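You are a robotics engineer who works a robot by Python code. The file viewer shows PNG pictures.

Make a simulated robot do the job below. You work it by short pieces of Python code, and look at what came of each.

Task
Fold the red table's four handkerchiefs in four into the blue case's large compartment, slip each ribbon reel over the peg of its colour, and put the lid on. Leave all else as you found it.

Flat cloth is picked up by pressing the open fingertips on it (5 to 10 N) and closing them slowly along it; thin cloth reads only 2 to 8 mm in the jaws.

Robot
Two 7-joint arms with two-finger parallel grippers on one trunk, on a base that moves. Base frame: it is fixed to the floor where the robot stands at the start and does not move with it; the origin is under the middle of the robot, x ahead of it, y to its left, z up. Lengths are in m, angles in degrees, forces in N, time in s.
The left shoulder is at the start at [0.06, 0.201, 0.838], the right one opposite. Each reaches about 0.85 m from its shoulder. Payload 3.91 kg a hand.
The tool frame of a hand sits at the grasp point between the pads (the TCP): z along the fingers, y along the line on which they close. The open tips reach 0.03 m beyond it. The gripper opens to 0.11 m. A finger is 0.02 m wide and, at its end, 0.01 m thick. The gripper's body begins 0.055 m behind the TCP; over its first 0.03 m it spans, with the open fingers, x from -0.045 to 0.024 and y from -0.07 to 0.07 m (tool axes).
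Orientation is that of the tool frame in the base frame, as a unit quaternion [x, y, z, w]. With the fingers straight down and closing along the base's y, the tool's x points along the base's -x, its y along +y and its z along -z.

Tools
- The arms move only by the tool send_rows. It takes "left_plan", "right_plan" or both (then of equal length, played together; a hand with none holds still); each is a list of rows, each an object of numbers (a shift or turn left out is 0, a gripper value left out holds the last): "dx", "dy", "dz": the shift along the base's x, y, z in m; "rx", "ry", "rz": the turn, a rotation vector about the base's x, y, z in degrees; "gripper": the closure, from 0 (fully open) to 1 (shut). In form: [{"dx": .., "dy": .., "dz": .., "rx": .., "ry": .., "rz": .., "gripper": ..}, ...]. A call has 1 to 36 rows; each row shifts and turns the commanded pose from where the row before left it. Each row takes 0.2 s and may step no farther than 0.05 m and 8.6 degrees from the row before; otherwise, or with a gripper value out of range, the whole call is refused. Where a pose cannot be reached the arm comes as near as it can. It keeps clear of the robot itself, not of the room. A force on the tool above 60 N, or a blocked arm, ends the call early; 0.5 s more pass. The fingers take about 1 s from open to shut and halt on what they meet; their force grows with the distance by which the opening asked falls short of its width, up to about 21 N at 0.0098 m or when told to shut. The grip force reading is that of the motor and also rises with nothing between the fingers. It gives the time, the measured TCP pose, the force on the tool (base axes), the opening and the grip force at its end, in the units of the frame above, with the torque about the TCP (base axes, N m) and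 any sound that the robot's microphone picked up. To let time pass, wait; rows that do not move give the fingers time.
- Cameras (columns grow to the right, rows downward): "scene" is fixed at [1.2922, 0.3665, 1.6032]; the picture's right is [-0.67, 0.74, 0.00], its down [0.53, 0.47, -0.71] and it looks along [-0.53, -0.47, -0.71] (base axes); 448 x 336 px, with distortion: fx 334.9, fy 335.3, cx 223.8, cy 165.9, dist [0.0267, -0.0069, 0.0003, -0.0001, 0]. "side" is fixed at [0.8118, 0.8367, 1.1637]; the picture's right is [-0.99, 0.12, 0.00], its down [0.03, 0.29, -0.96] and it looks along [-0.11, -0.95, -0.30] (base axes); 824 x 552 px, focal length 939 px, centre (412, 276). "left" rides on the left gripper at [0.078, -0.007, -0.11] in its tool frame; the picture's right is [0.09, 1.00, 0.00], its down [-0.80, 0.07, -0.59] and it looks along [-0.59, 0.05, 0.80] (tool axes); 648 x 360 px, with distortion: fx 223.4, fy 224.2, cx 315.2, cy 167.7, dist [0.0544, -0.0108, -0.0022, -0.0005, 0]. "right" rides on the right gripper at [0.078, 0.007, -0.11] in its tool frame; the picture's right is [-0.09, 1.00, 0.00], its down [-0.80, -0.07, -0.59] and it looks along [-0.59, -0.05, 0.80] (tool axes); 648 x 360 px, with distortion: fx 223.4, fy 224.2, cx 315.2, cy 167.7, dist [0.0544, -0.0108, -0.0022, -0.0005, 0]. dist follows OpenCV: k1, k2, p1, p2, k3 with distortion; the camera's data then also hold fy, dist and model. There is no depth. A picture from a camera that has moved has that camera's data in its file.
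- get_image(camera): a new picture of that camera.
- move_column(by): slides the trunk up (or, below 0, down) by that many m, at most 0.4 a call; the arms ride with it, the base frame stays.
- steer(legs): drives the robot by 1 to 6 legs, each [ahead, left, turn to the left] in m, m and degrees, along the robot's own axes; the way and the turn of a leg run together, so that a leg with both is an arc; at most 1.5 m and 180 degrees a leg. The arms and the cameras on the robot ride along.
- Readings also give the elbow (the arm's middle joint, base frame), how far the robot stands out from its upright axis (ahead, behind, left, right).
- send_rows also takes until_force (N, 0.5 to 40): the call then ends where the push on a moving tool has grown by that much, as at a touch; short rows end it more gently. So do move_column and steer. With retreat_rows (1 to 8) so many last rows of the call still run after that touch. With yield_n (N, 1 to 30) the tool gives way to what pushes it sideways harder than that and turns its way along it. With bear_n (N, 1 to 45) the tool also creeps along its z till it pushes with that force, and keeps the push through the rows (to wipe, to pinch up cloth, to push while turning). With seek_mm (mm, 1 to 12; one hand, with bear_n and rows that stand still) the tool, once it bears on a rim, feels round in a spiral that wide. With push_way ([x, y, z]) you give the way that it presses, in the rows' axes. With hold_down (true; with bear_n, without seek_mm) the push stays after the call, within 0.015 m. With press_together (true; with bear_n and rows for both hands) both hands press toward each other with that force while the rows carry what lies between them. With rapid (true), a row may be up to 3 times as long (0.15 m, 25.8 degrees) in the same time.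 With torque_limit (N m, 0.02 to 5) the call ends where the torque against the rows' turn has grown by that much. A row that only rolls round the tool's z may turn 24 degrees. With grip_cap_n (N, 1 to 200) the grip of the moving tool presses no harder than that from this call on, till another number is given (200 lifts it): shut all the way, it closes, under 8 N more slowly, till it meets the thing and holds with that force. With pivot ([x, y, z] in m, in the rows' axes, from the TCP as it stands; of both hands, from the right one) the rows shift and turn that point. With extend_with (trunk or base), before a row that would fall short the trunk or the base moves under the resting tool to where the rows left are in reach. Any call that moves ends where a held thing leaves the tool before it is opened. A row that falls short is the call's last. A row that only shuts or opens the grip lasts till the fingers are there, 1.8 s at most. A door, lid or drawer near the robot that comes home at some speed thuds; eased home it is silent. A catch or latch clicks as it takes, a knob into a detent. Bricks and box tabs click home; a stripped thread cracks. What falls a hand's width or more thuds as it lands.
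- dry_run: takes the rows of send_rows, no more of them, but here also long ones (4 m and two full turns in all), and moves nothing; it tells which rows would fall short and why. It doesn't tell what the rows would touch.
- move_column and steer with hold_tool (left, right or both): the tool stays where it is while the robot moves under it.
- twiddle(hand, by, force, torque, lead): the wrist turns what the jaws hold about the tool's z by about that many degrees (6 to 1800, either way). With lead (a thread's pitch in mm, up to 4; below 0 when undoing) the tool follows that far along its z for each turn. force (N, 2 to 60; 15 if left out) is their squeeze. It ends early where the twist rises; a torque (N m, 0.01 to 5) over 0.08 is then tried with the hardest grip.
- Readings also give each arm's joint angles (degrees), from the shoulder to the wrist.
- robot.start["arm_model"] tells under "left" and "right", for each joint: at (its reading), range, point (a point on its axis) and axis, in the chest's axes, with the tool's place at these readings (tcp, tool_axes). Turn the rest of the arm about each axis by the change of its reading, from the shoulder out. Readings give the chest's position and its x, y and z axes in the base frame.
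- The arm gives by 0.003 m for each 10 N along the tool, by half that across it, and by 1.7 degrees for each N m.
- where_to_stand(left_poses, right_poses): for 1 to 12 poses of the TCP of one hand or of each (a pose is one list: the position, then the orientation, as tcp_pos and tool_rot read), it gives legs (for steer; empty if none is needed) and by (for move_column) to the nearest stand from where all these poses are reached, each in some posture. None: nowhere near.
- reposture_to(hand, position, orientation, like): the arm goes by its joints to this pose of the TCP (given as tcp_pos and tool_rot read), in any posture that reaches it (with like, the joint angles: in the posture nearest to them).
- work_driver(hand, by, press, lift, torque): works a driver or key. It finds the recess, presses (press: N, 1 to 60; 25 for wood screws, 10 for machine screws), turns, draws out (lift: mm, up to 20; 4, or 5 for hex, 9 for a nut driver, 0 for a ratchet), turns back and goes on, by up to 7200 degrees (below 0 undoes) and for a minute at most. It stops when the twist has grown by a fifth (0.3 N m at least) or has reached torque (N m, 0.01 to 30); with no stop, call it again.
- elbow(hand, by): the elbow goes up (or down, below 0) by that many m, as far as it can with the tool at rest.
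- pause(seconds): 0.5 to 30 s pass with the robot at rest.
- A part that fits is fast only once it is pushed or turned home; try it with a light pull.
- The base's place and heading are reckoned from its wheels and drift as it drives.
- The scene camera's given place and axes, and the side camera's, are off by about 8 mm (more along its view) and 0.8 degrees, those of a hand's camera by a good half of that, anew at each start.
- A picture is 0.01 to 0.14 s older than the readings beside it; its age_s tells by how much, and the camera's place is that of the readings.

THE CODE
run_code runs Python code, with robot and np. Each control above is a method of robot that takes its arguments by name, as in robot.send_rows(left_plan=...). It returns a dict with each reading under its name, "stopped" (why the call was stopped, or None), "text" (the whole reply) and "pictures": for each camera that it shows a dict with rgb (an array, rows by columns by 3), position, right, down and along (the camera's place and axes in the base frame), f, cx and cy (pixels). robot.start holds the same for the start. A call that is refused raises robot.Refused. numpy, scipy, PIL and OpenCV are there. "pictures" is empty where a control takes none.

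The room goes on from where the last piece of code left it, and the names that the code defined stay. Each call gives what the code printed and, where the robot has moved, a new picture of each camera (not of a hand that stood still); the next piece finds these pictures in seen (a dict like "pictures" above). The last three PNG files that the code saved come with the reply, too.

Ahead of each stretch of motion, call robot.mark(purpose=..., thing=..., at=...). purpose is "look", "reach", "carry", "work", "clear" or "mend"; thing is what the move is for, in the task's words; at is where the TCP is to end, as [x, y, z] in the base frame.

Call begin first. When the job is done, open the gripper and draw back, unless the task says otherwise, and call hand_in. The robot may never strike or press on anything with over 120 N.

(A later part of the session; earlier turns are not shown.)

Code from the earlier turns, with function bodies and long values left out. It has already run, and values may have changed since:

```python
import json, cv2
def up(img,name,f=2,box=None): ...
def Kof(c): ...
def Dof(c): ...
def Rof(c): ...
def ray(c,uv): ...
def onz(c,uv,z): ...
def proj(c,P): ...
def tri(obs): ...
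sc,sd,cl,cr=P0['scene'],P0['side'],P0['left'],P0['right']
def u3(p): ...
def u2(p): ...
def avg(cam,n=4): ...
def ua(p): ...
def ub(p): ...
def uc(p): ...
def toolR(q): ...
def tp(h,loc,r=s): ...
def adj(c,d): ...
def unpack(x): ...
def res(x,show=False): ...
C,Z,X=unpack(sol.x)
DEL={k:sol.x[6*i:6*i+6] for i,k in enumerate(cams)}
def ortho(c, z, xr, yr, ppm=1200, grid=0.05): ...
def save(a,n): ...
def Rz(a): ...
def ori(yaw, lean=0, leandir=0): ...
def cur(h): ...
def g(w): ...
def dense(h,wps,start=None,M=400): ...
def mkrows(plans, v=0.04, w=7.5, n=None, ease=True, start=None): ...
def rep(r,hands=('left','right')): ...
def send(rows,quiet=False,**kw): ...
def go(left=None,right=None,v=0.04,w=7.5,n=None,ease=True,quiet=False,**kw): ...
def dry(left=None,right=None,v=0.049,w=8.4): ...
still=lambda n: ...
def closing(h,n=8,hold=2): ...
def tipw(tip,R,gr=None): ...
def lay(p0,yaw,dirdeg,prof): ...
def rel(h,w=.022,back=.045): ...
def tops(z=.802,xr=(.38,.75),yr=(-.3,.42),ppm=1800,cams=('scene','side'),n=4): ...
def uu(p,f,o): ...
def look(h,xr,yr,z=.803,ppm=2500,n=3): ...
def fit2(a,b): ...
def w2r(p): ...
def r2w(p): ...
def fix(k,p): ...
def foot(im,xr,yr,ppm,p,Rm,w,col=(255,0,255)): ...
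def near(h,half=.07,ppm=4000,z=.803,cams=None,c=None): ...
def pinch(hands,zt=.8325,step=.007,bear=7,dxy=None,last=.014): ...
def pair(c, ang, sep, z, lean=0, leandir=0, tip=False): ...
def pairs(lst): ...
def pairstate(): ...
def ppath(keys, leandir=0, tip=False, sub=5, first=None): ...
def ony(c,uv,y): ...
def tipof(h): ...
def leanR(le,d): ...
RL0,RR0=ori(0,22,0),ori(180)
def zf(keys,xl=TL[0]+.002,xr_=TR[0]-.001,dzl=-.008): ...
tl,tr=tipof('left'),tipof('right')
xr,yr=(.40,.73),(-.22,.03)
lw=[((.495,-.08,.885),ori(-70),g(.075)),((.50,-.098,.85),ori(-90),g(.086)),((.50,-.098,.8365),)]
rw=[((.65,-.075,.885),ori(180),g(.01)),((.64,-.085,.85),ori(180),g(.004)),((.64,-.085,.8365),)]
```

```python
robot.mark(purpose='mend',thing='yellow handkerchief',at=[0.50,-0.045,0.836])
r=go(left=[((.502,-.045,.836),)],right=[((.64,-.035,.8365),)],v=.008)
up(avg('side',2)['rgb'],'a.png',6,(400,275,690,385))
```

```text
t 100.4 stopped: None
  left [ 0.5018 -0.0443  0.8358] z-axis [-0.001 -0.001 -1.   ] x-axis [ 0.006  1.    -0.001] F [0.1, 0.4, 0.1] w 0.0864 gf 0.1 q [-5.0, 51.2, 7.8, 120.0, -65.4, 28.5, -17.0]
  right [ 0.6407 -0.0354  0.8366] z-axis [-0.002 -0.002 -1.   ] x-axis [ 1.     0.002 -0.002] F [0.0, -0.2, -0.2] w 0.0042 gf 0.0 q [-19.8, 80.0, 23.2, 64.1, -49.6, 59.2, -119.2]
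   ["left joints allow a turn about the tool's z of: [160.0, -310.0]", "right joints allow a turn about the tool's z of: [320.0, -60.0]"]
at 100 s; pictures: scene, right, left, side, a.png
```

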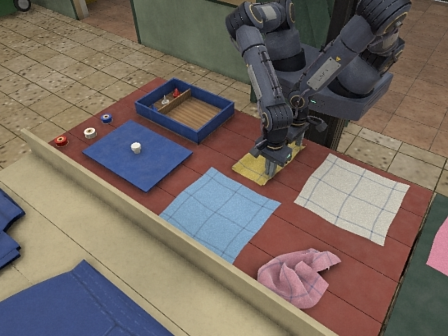

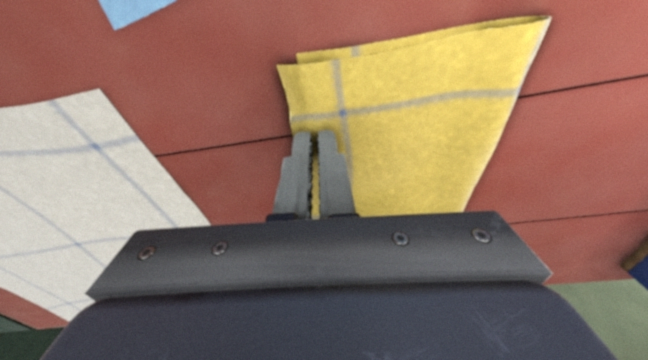

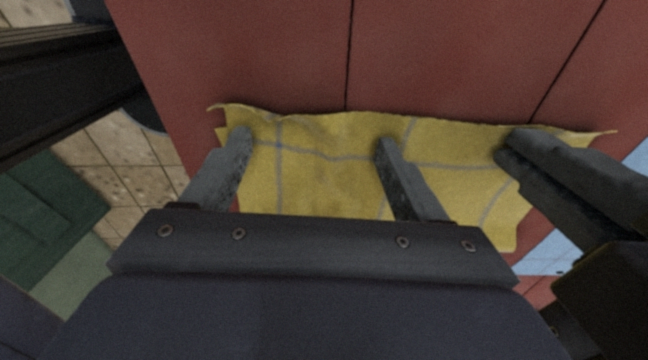

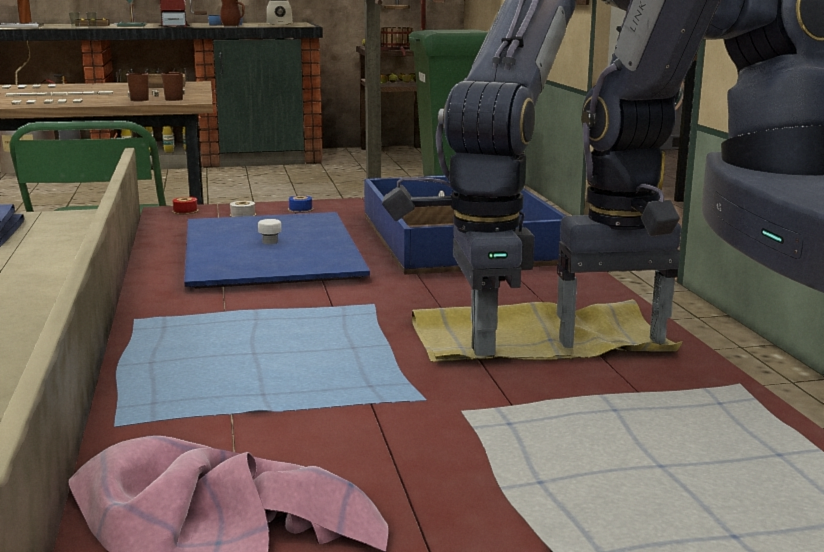

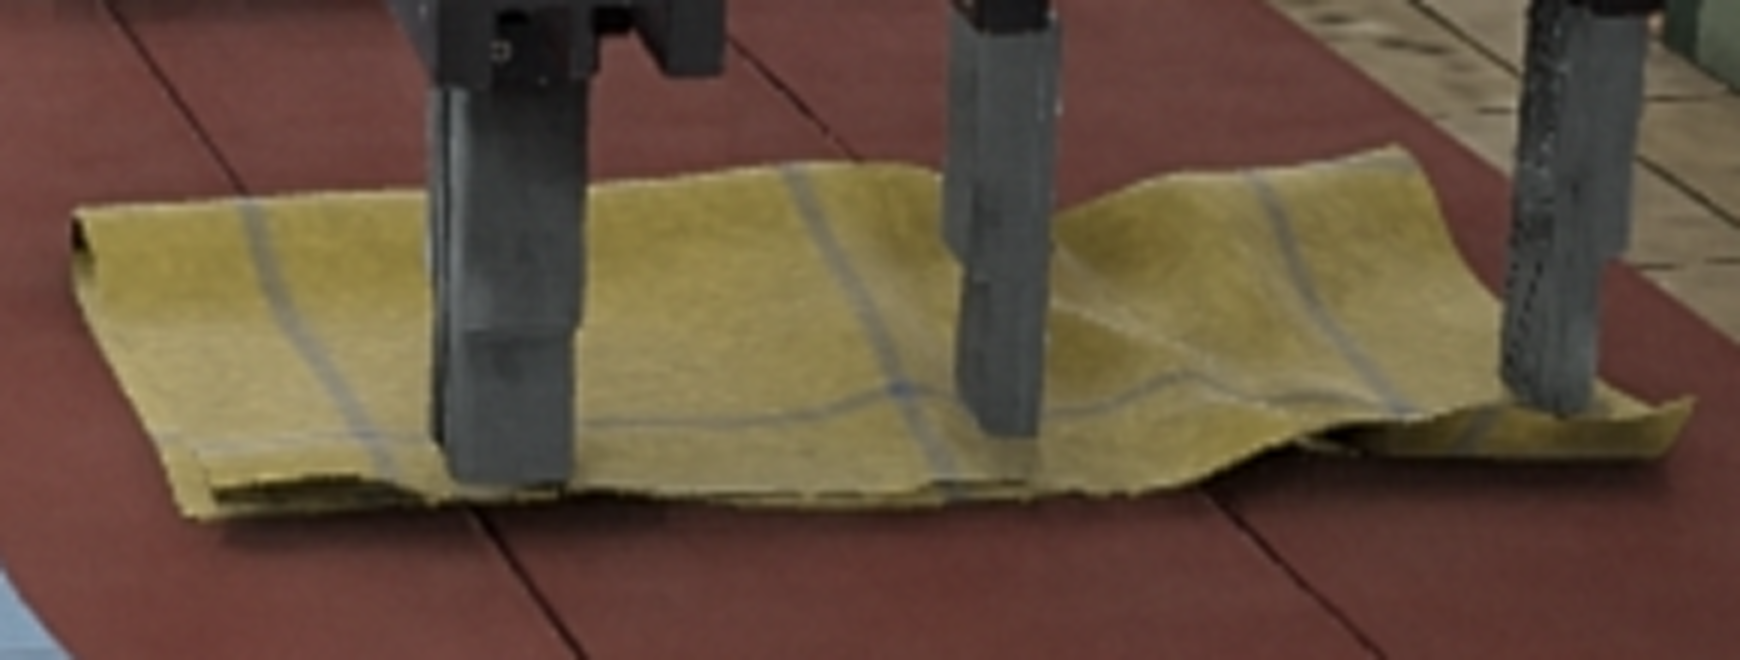

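```python
robot.mark(purpose='mend',thing='yellow handkerchief',at=[0.502,-0.022,0.836])
r=go(left=[((.502,-.022,.8355),)],right=[((.641,-.02,.8362),)],v=.009,quiet=True)
lw=[((.503,-.015,.865),ori(-90),g(.075)),((.515,-.01,.89),ori(-90),g(.06)),((.555,-.02,.885),ori(-90),g(.05)),((.561,-.038,.865),ori(-90),g(.05))]
rw=[((.645,-.025,.865),ori(178),g(.004)),((.65,-.11,.895),ori(150),g(.02)),((.59,-.15,.885),ori(100),g(.045)),((.561,-.135,.865),ori(90),g(.05))]
dry(left=lw,right=rw)
robot.mark(purpose='reach',thing='yellow handkerchief',at=[0.561,-0.038,0.865])
r=go(left=lw,right=rw,v=.03)
xr,yr=(.40,.73),(-.2,.03)
save(np.concatenate([look(k,xr,yr,ppm=2000) for k in ('left','right','scene','side')],1),'a.png')
```

```text
every row is in reach
t 105.0 stopped: None
  left [ 0.5606 -0.0381  0.8653] z-axis [-0.     0.006 -1.   ] x-axis [-0.003  1.     0.006] F [0.3, 0.2, 0.1] w 0.0498 gf 0.0 q [0.3, 49.5, 13.9, 109.4, -54.2, 39.0, -32.8]
  right [ 0.5607 -0.1358  0.8651] z-axis [ 0.003  0.    -1.   ] x-axis [ 0.003 -1.     0.   ] F [0.4, -0.4, 0.3] w 0.0486 gf 0.1 q [-25.0, 58.7, 3.9, 98.2, -35.7, 38.1, -31.6]
   ["left joints allow a turn about the tool's z of: [150.0, -140.0]", "right joints allow a turn about the tool's z of: [140.0, -150.0]"]
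at 105 s; pictures: scene, right, left, side, a.png
```

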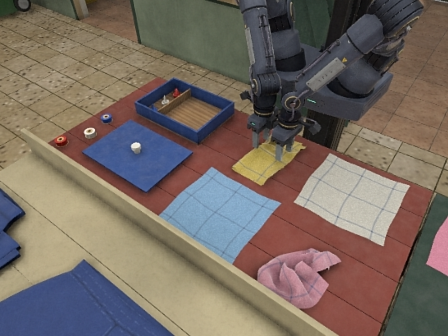

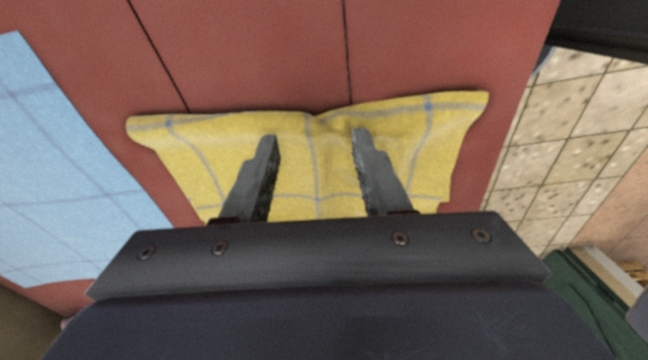

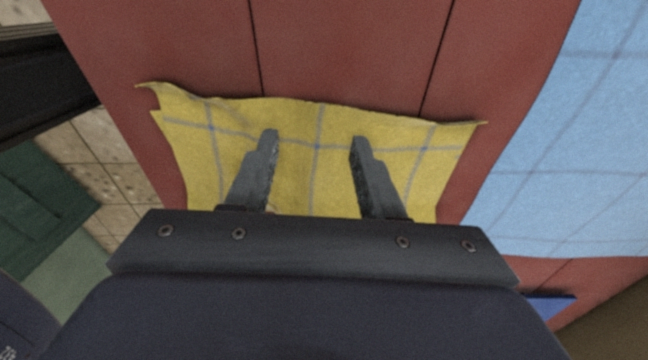

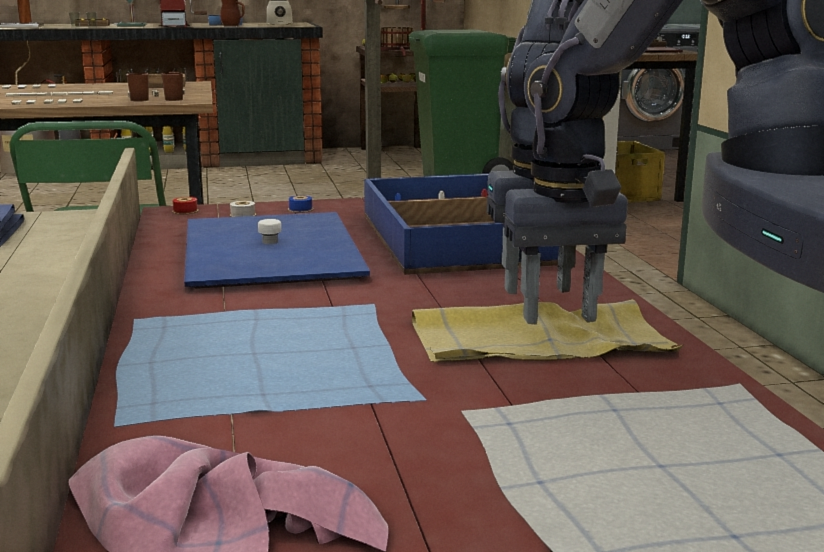

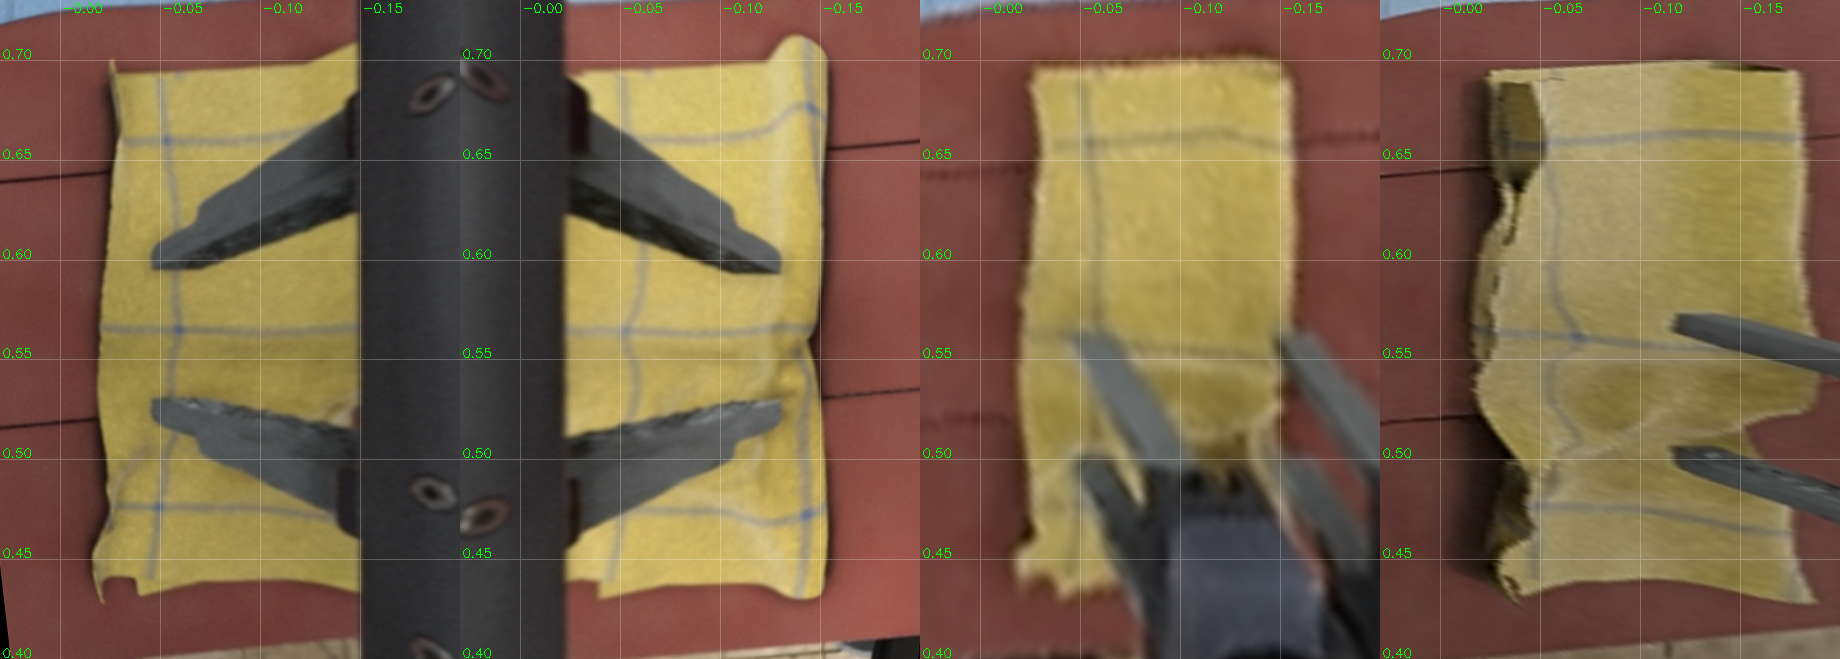

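```python
robot.mark(purpose='reach',thing='yellow handkerchief',at=[0.564,-0.040,0.838])
r=go(left=[((.564,-.040,.840),)],right=[((.564,-.134,.840),)],v=.012,quiet=True)
robot.mark(purpose='work',thing='yellow handkerchief',at=[0.564,-0.040,0.832])
r=pinch(['left','right'],zt=.832,step=.006)
save(np.concatenate([cv2.resize(avg(k,2)['rgb'][40:230,150:480],None,fx=4,fy=4,interpolation=cv2.INTER_CUBIC) for k in('left','right')],0),'a.png')
up(avg('side',2)['rgb'],'b.png',6,(400,275,690,385))
```

```text
t 115.4 stopped: None
  left [ 0.5647 -0.0403  0.8319] z-axis [ 0.003  0.    -1.   ] x-axis [-0.006  1.    -0.   ] F [0.0, 0.5, 7.1] w 0.0111 gf 19.5 q [0.6, 54.8, 12.1, 107.4, -58.3, 35.8, -30.0]
  right [ 0.565  -0.1326  0.8319] z-axis [ 0.007 -0.001 -1.   ] x-axis [ 0.003 -1.     0.001] F [1.1, -0.5, 7.3] w 0.0057 gf 1.5 q [-25.2, 63.7, 2.1, 96.0, -37.1, 34.9, -30.5]
   ["left joints allow a turn about the tool's z of: [150.0, -140.0]", "right joints allow a turn about the tool's z of: [140.0, -150.0]"]
at 115 s; pictures: scene, right, left, side, a.png, b.png
```

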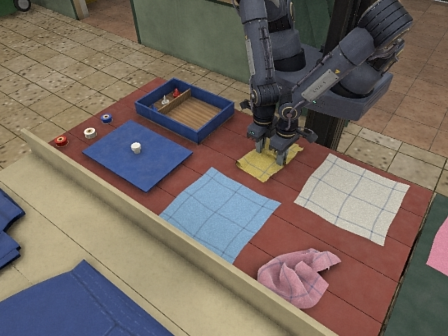

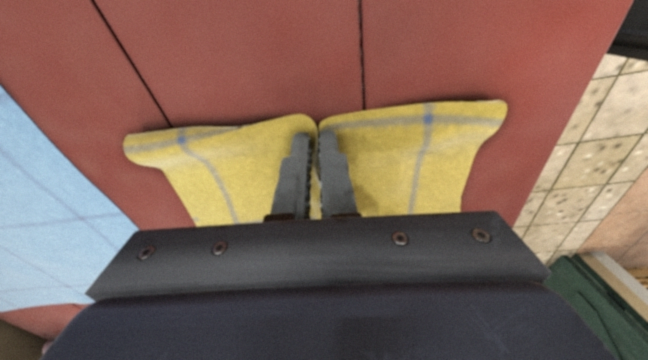

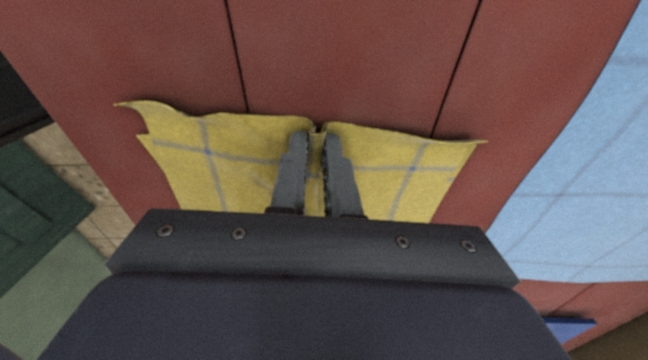

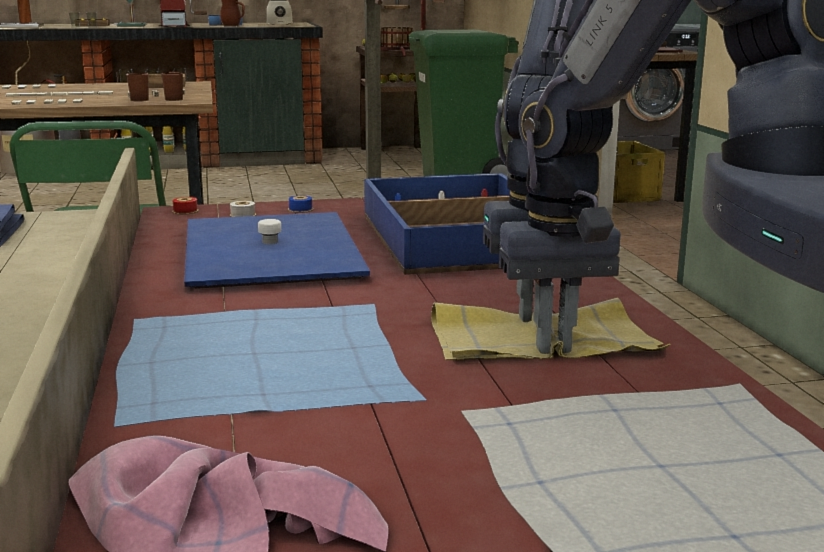

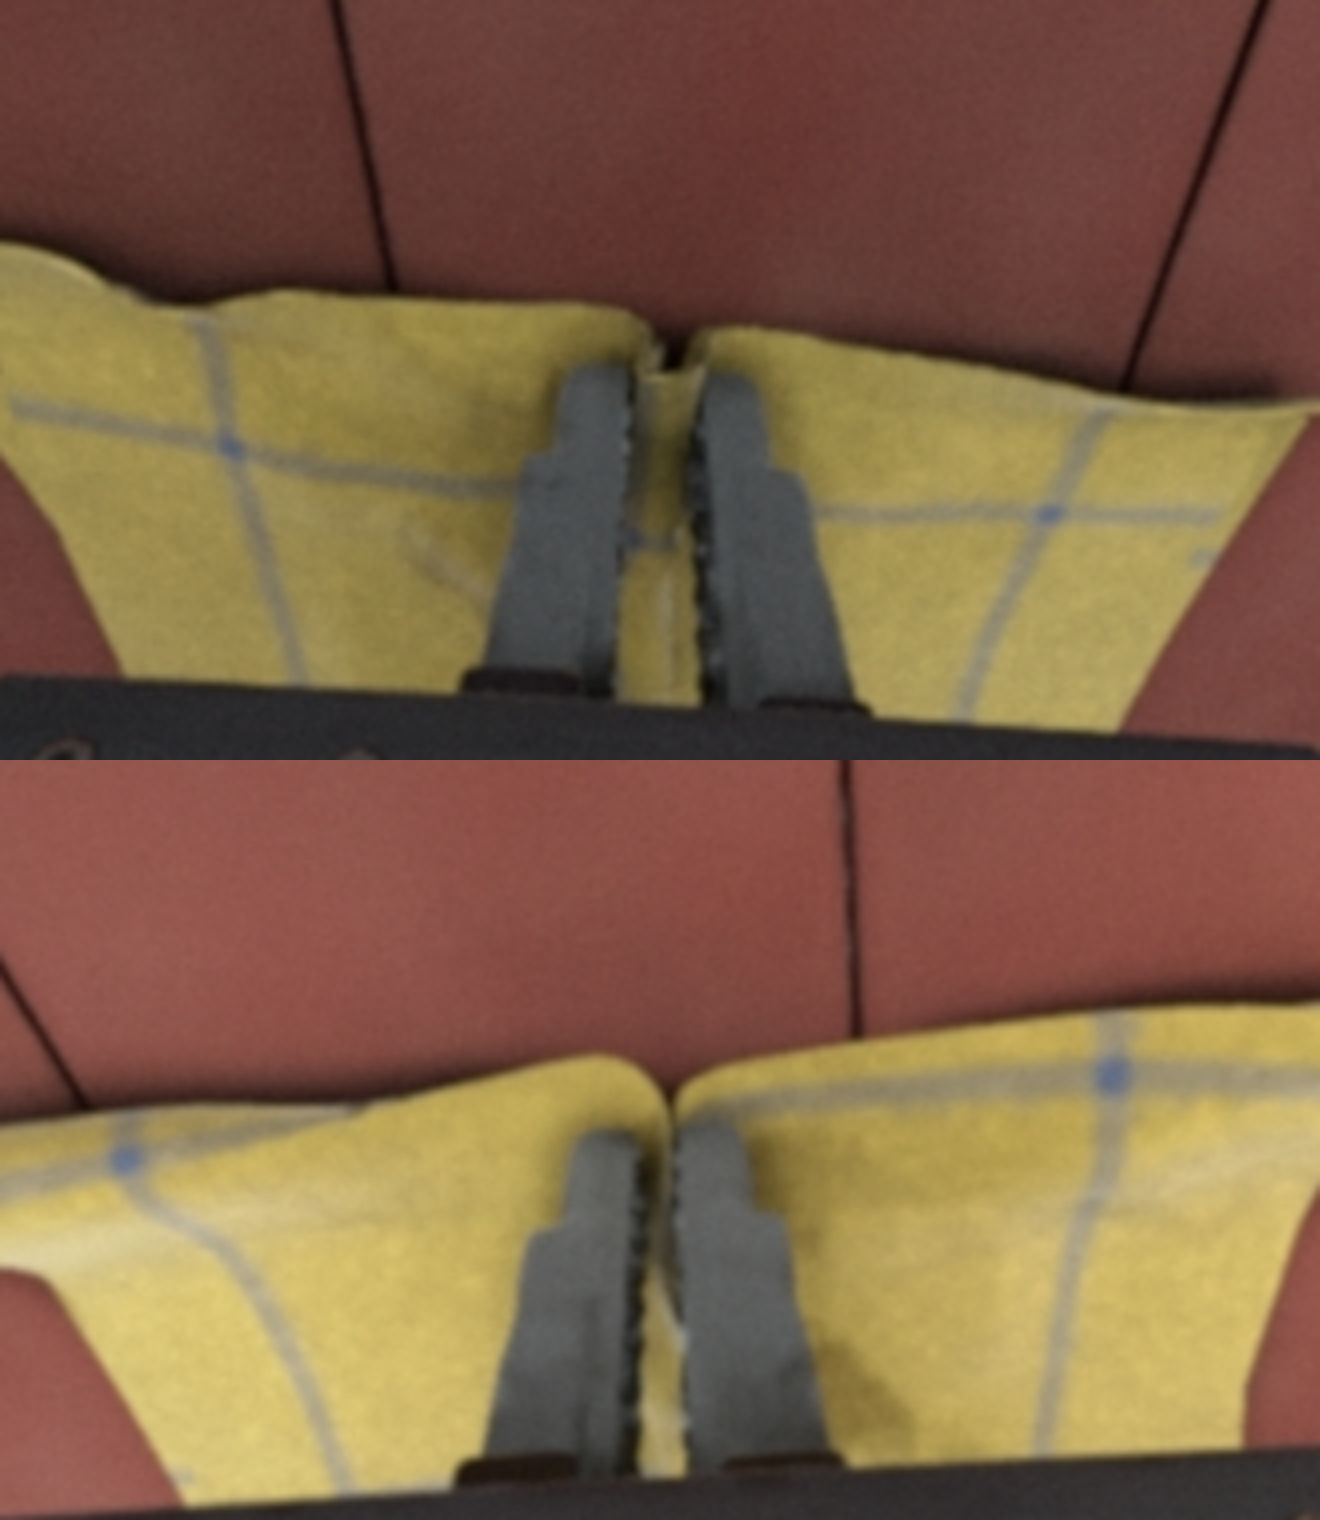

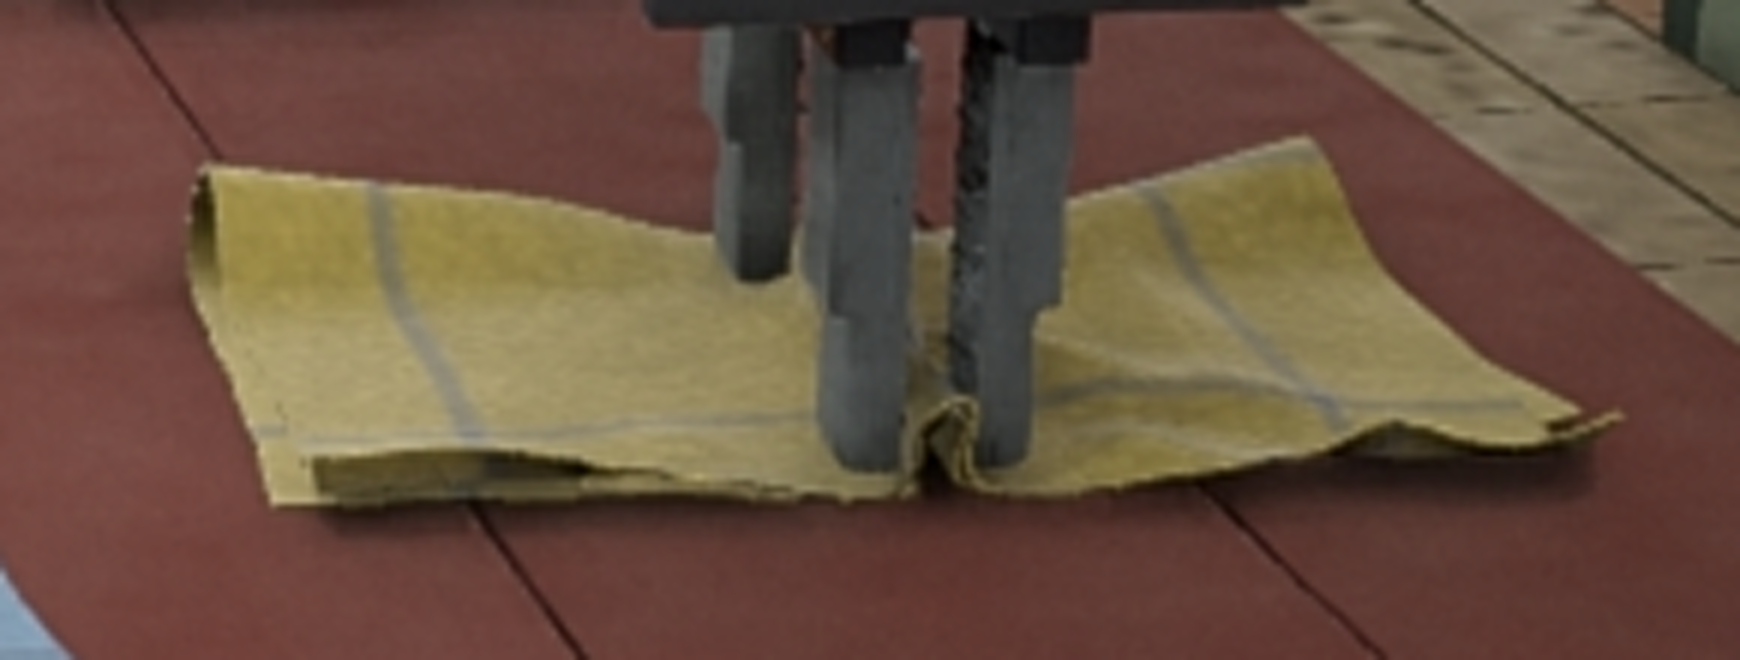

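```python
robot.mark(purpose='mend',thing='yellow handkerchief',at=[0.564,-0.040,0.832])
r=send({'left':[dict(gripper=g(.022)),dict(gripper=1.0)],'right':[dict(gripper=g(.008)),dict(gripper=1.0)]},bear_n=6)
up(avg('side',2)['rgb'],'b.png',12,(510,320,600,375))
```

```text
t 117.7 stopped: None
  left [ 0.5647 -0.0403  0.832 ] z-axis [ 0.006 -0.003 -1.   ] x-axis [-0.003  1.    -0.003] F [-0.3, -1.4, 4.1] w 0.0111 gf 19.7 q [0.6, 54.6, 12.0, 107.6, -58.4, 35.4, -29.8]
  right [ 0.5649 -0.1323  0.8319] z-axis [ 0.006 -0.006 -1.   ] x-axis [-0.    -1.     0.006] F [0.6, 0.1, 6.1] w 0.0027 gf 15.6 q [-25.2, 63.8, 2.2, 95.8, -36.9, 35.2, -30.5]
   ["left joints allow a turn about the tool's z of: [150.0, -140.0]", "right joints allow a turn about the tool's z of: [140.0, -150.0]"]
at 118 s; pictures: scene, right, side, b.png
```

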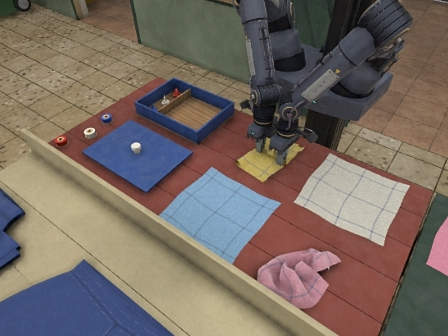

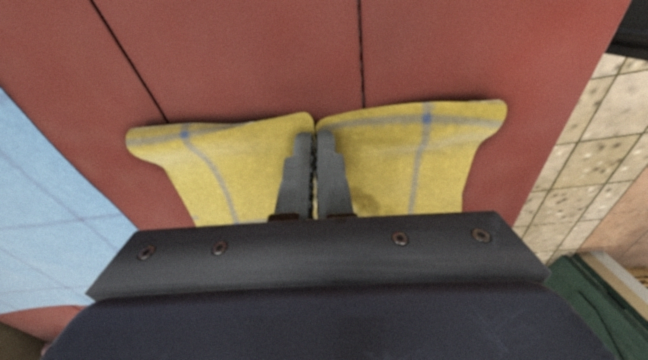

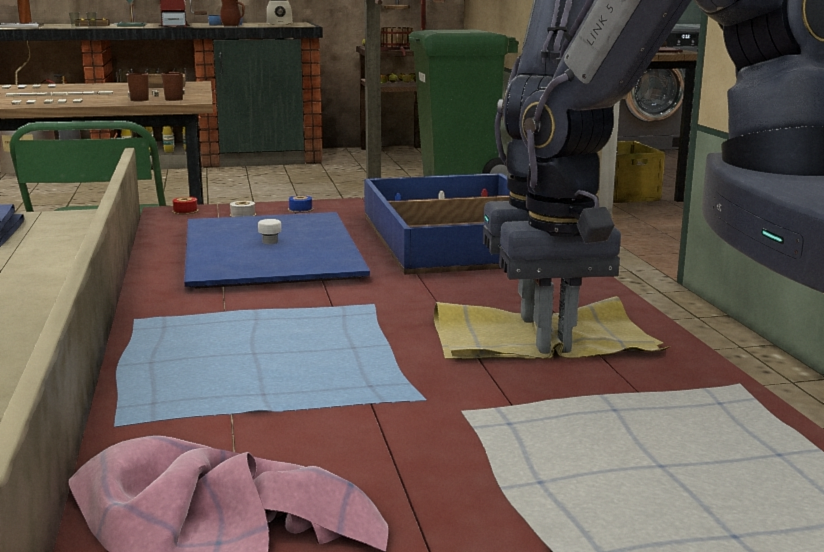

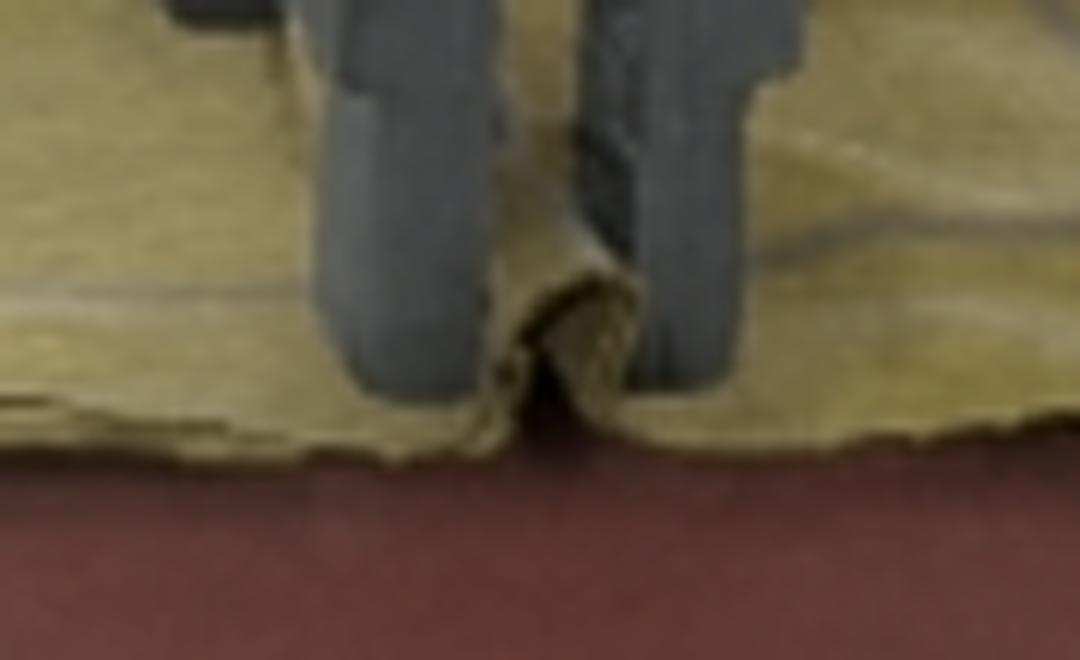

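```python
robot.mark(purpose='mend',thing='yellow handkerchief',at=[0.564,-0.040,0.832])
r=send({'left':[dict(dz=.006,gripper=g(.0125)),dict(dx=-.005,gripper=g(.0215)),dict(gripper=g(.0215)),dict(dz=-.003)]},quiet=True)
r=send({'left':still(3)+[dict(gripper=g(.014),dx=.0025),dict(dx=.0015),dict(gripper=1.0)]},bear_n=7)
up(avg('side',2)['rgb'],'b.png',12,(510,320,600,375));up(avg('left',2)['rgb'],'a.png',6,(250,90,390,220))
```

```text
t 120.9 stopped: None
  left [ 0.5639 -0.0404  0.832 ] z-axis [ 0.004 -0.001 -1.   ] x-axis [-0.006  1.    -0.001] F [0.8, 0.0, 7.1] w 0.0084 gf 20.8 q [0.3, 54.6, 11.8, 107.7, -58.4, 35.3, -29.6]
   ["left joints allow a turn about the tool's z of: [150.0, -140.0]"]
at 121 s; pictures: scene, side, b.png, a.png
```

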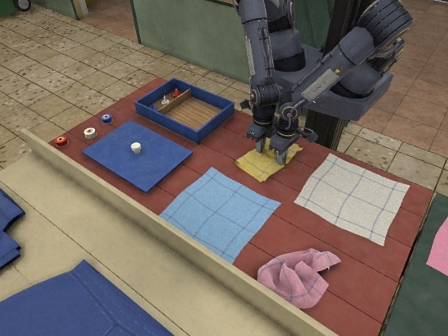

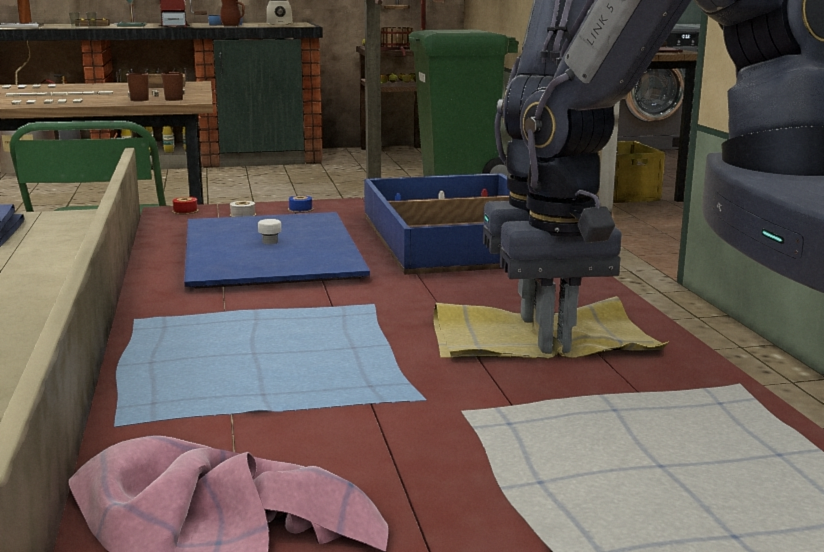

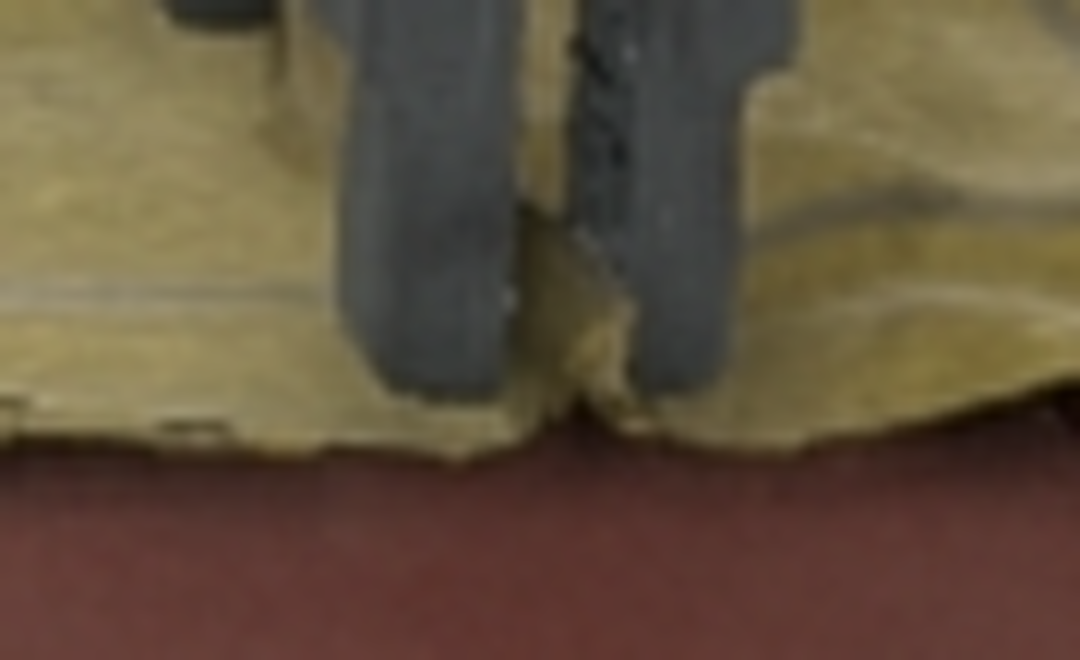

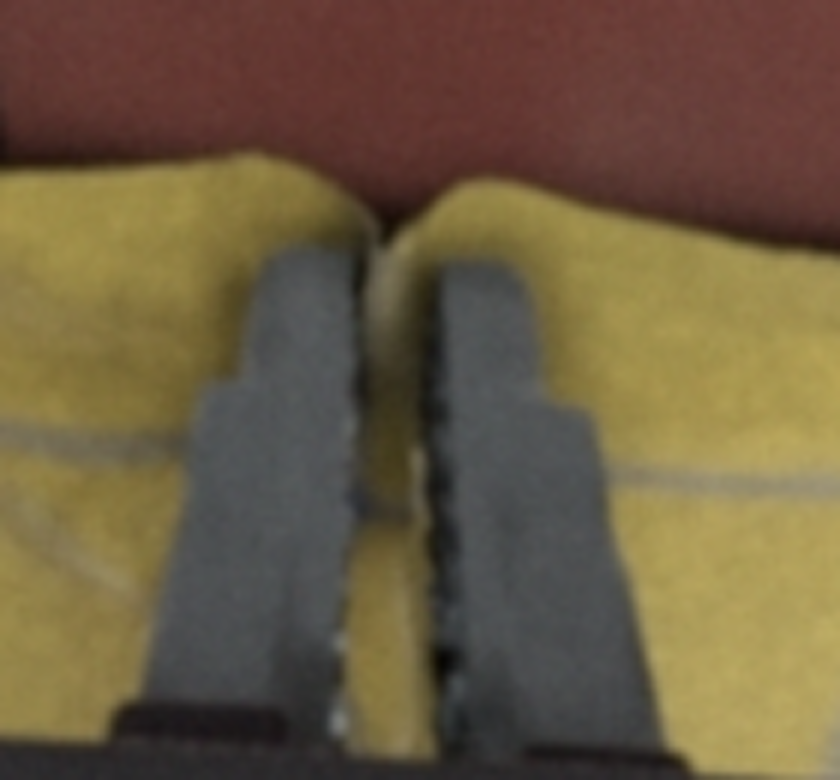

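```python
robot.mark(purpose='carry',thing='yellow handkerchief',at=[0.564,-0.040,0.865])
r=go(left=[((.564,-.0403,.865),)],right=[((.5645,-.1325,.865),)],v=.008)
up(avg('side',2)['rgb'],'b.png',6,(410,275,690,385))
```

```text
t 122.4 stopped: None
  left [ 0.5634 -0.0402  0.8619] z-axis [ 0.001 -0.001 -1.   ] x-axis [-0.006  1.    -0.001] F [0.6, 0.1, -0.1] w 0.0075 gf 19.9 q [0.8, 50.3, 14.5, 108.8, -54.9, 39.0, -32.3]
  right [ 0.5633 -0.1332  0.8628] z-axis [ 0.003 -0.006 -1.   ] x-axis [-0.    -1.     0.006] F [0.3, -0.4, -0.3] w 0.0024 gf 14.8 q [-25.4, 59.4, 3.7, 97.2, -35.6, 38.6, -31.4]
   ["left joints allow a turn about the tool's z of: [150.0, -140.0]", "right joints allow a turn about the tool's z of: [140.0, -150.0]"]
at 122 s; pictures: scene, right, left, side, b.png
```

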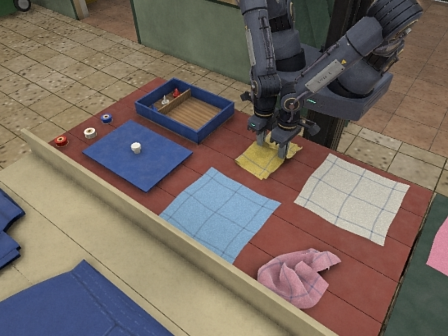

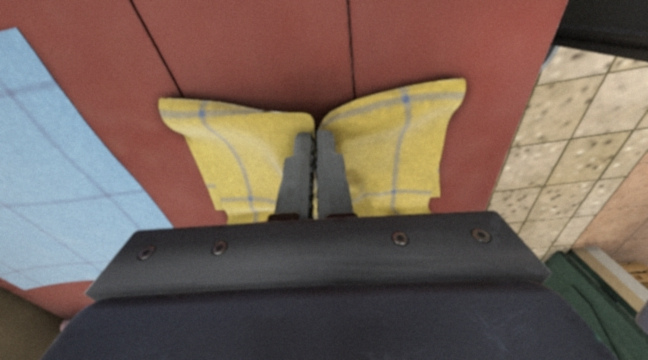

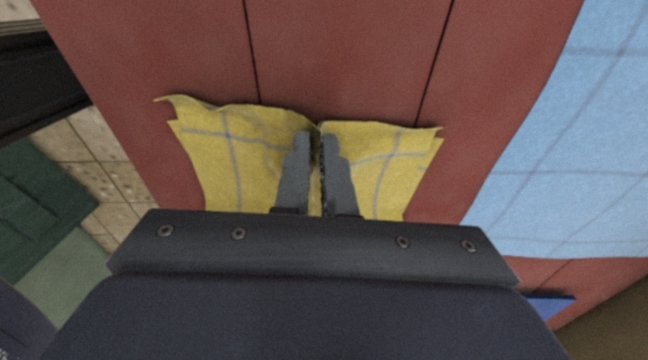

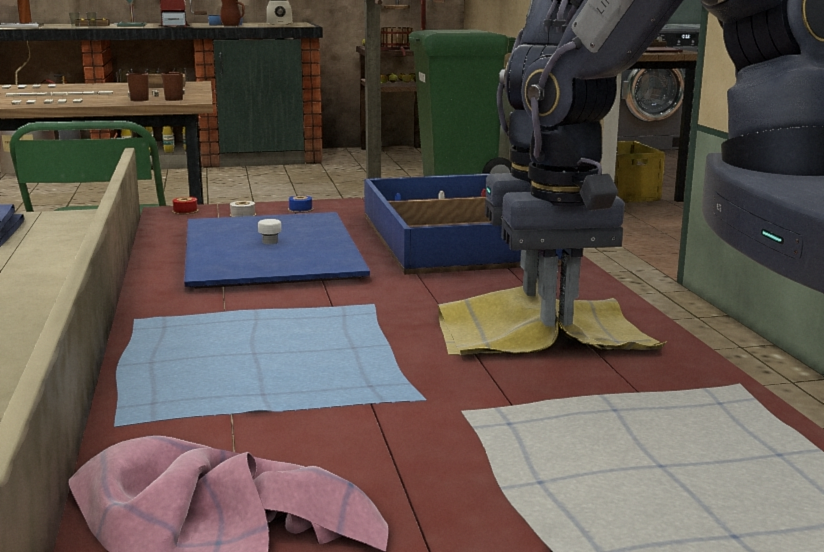

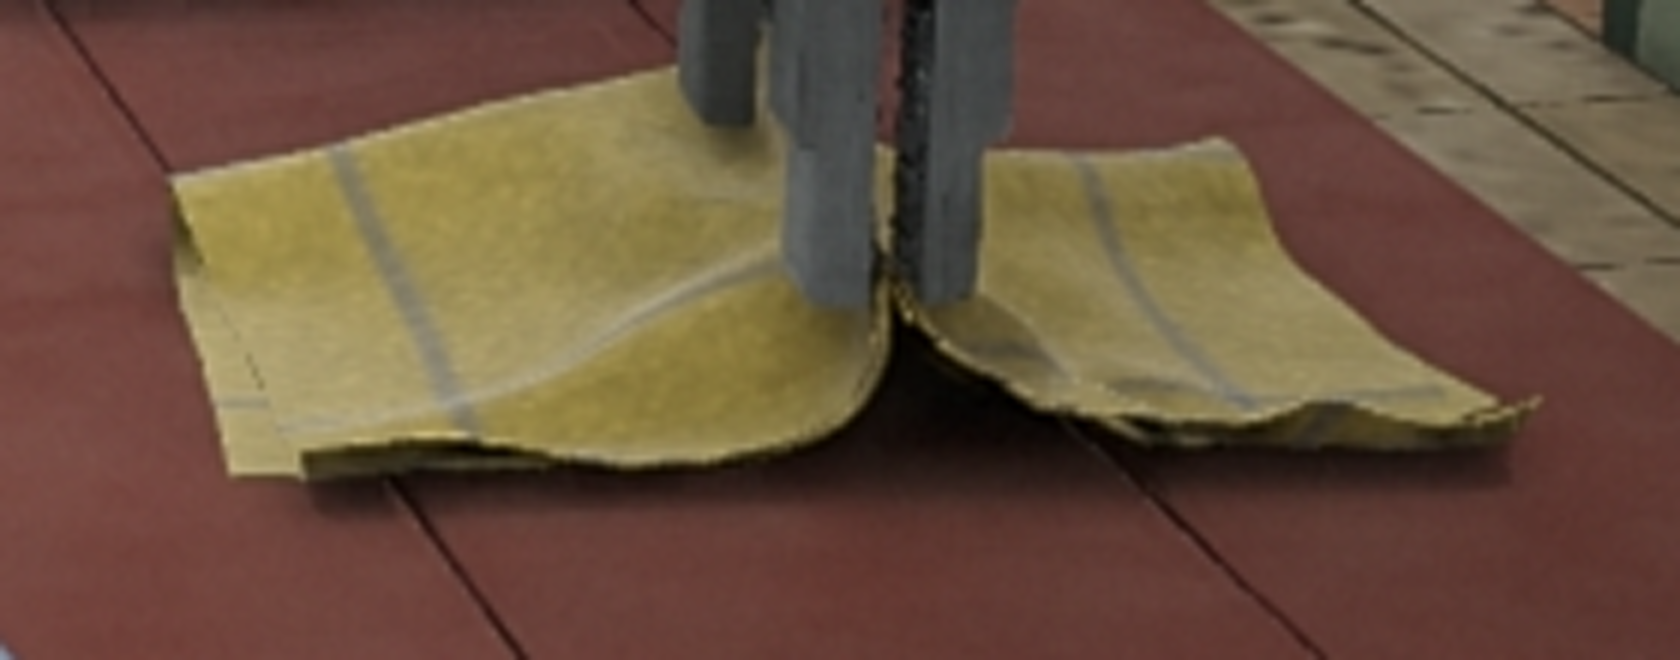

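```python
SCw,SDw=adj(sc,DEL['scene']),adj(sd,DEL['side'])
dv=tri([(SCw,ub((1050,163))),(SDw,uc((1422,144)))]);print(dv)
cw=np.array([X[n] for n in('c1','c2','c3','c4')]);CC=cw.mean(0)
ey=(cw[1]-cw[0]+cw[2]-cw[3]);ex=(cw[3]-cw[0]+cw[2]-cw[1]);print(np.linalg.norm(ex)/2,np.linalg.norm(ey)/2,np.degrees(np.arctan2(ex[1],ex[0])),np.degrees(np.arctan2(-ey[0],ey[1])),CC)
CY=5.5
print('divider local',(dv[0]-CC)@Rz(CY))
def case(x,y,z=0):
    p=CC+Rz(CY)@np.array([x,y,0]);p[2]=z;return w2r(p)
robot.mark(purpose='carry',thing='yellow handkerchief',at=[0.564,-0.05,0.97])
r=go(left=[((.564,-.0403,.92),),((.564,-.05,.975),)],right=[((.5645,-.1325,.92),),((.5645,-.1422,.975),)],v=.016)
up(avg('side',2)['rgb'],'b.png',5,(450,170,660,385));up(avg('scene',2)['rgb'],'a.png',10,(220,100,320,190))
```

```text
(array([ 0.4854, -0.5611,  0.8462]), [0.1, 0.3])
0.2291995070106835 0.32090077467089334 6.409774016197836 5.3751763061105855 [ 0.5867 -0.4856  0.8621]
divider local [-0.108  -0.0654 -0.0159]
t 124.7 stopped: None
  left [ 0.5645 -0.0495  0.9754] z-axis [ 0.003  0.    -1.   ] x-axis [-0.003  1.    -0.   ] F [0.7, -0.1, -0.5] w 0.0075 gf 19.5 q [0.5, 36.5, 23.6, 107.1, -41.7, 54.3, -40.6]
  right [ 0.5649 -0.1425  0.9746] z-axis [ 0.001 -0.004 -1.   ] x-axis [-0.    -1.     0.004] F [0.3, -0.2, -0.4] w 0.0024 gf 15.8 q [-25.1, 45.1, 9.0, 97.0, -30.0, 53.3, -36.6]
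   ["left joints allow a turn about the tool's z of: [150.0, -140.0]", "right joints allow a turn about the tool's z of: [140.0, -150.0]"]
at 125 s; pictures: scene, right, left, side, b.png, a.png
```

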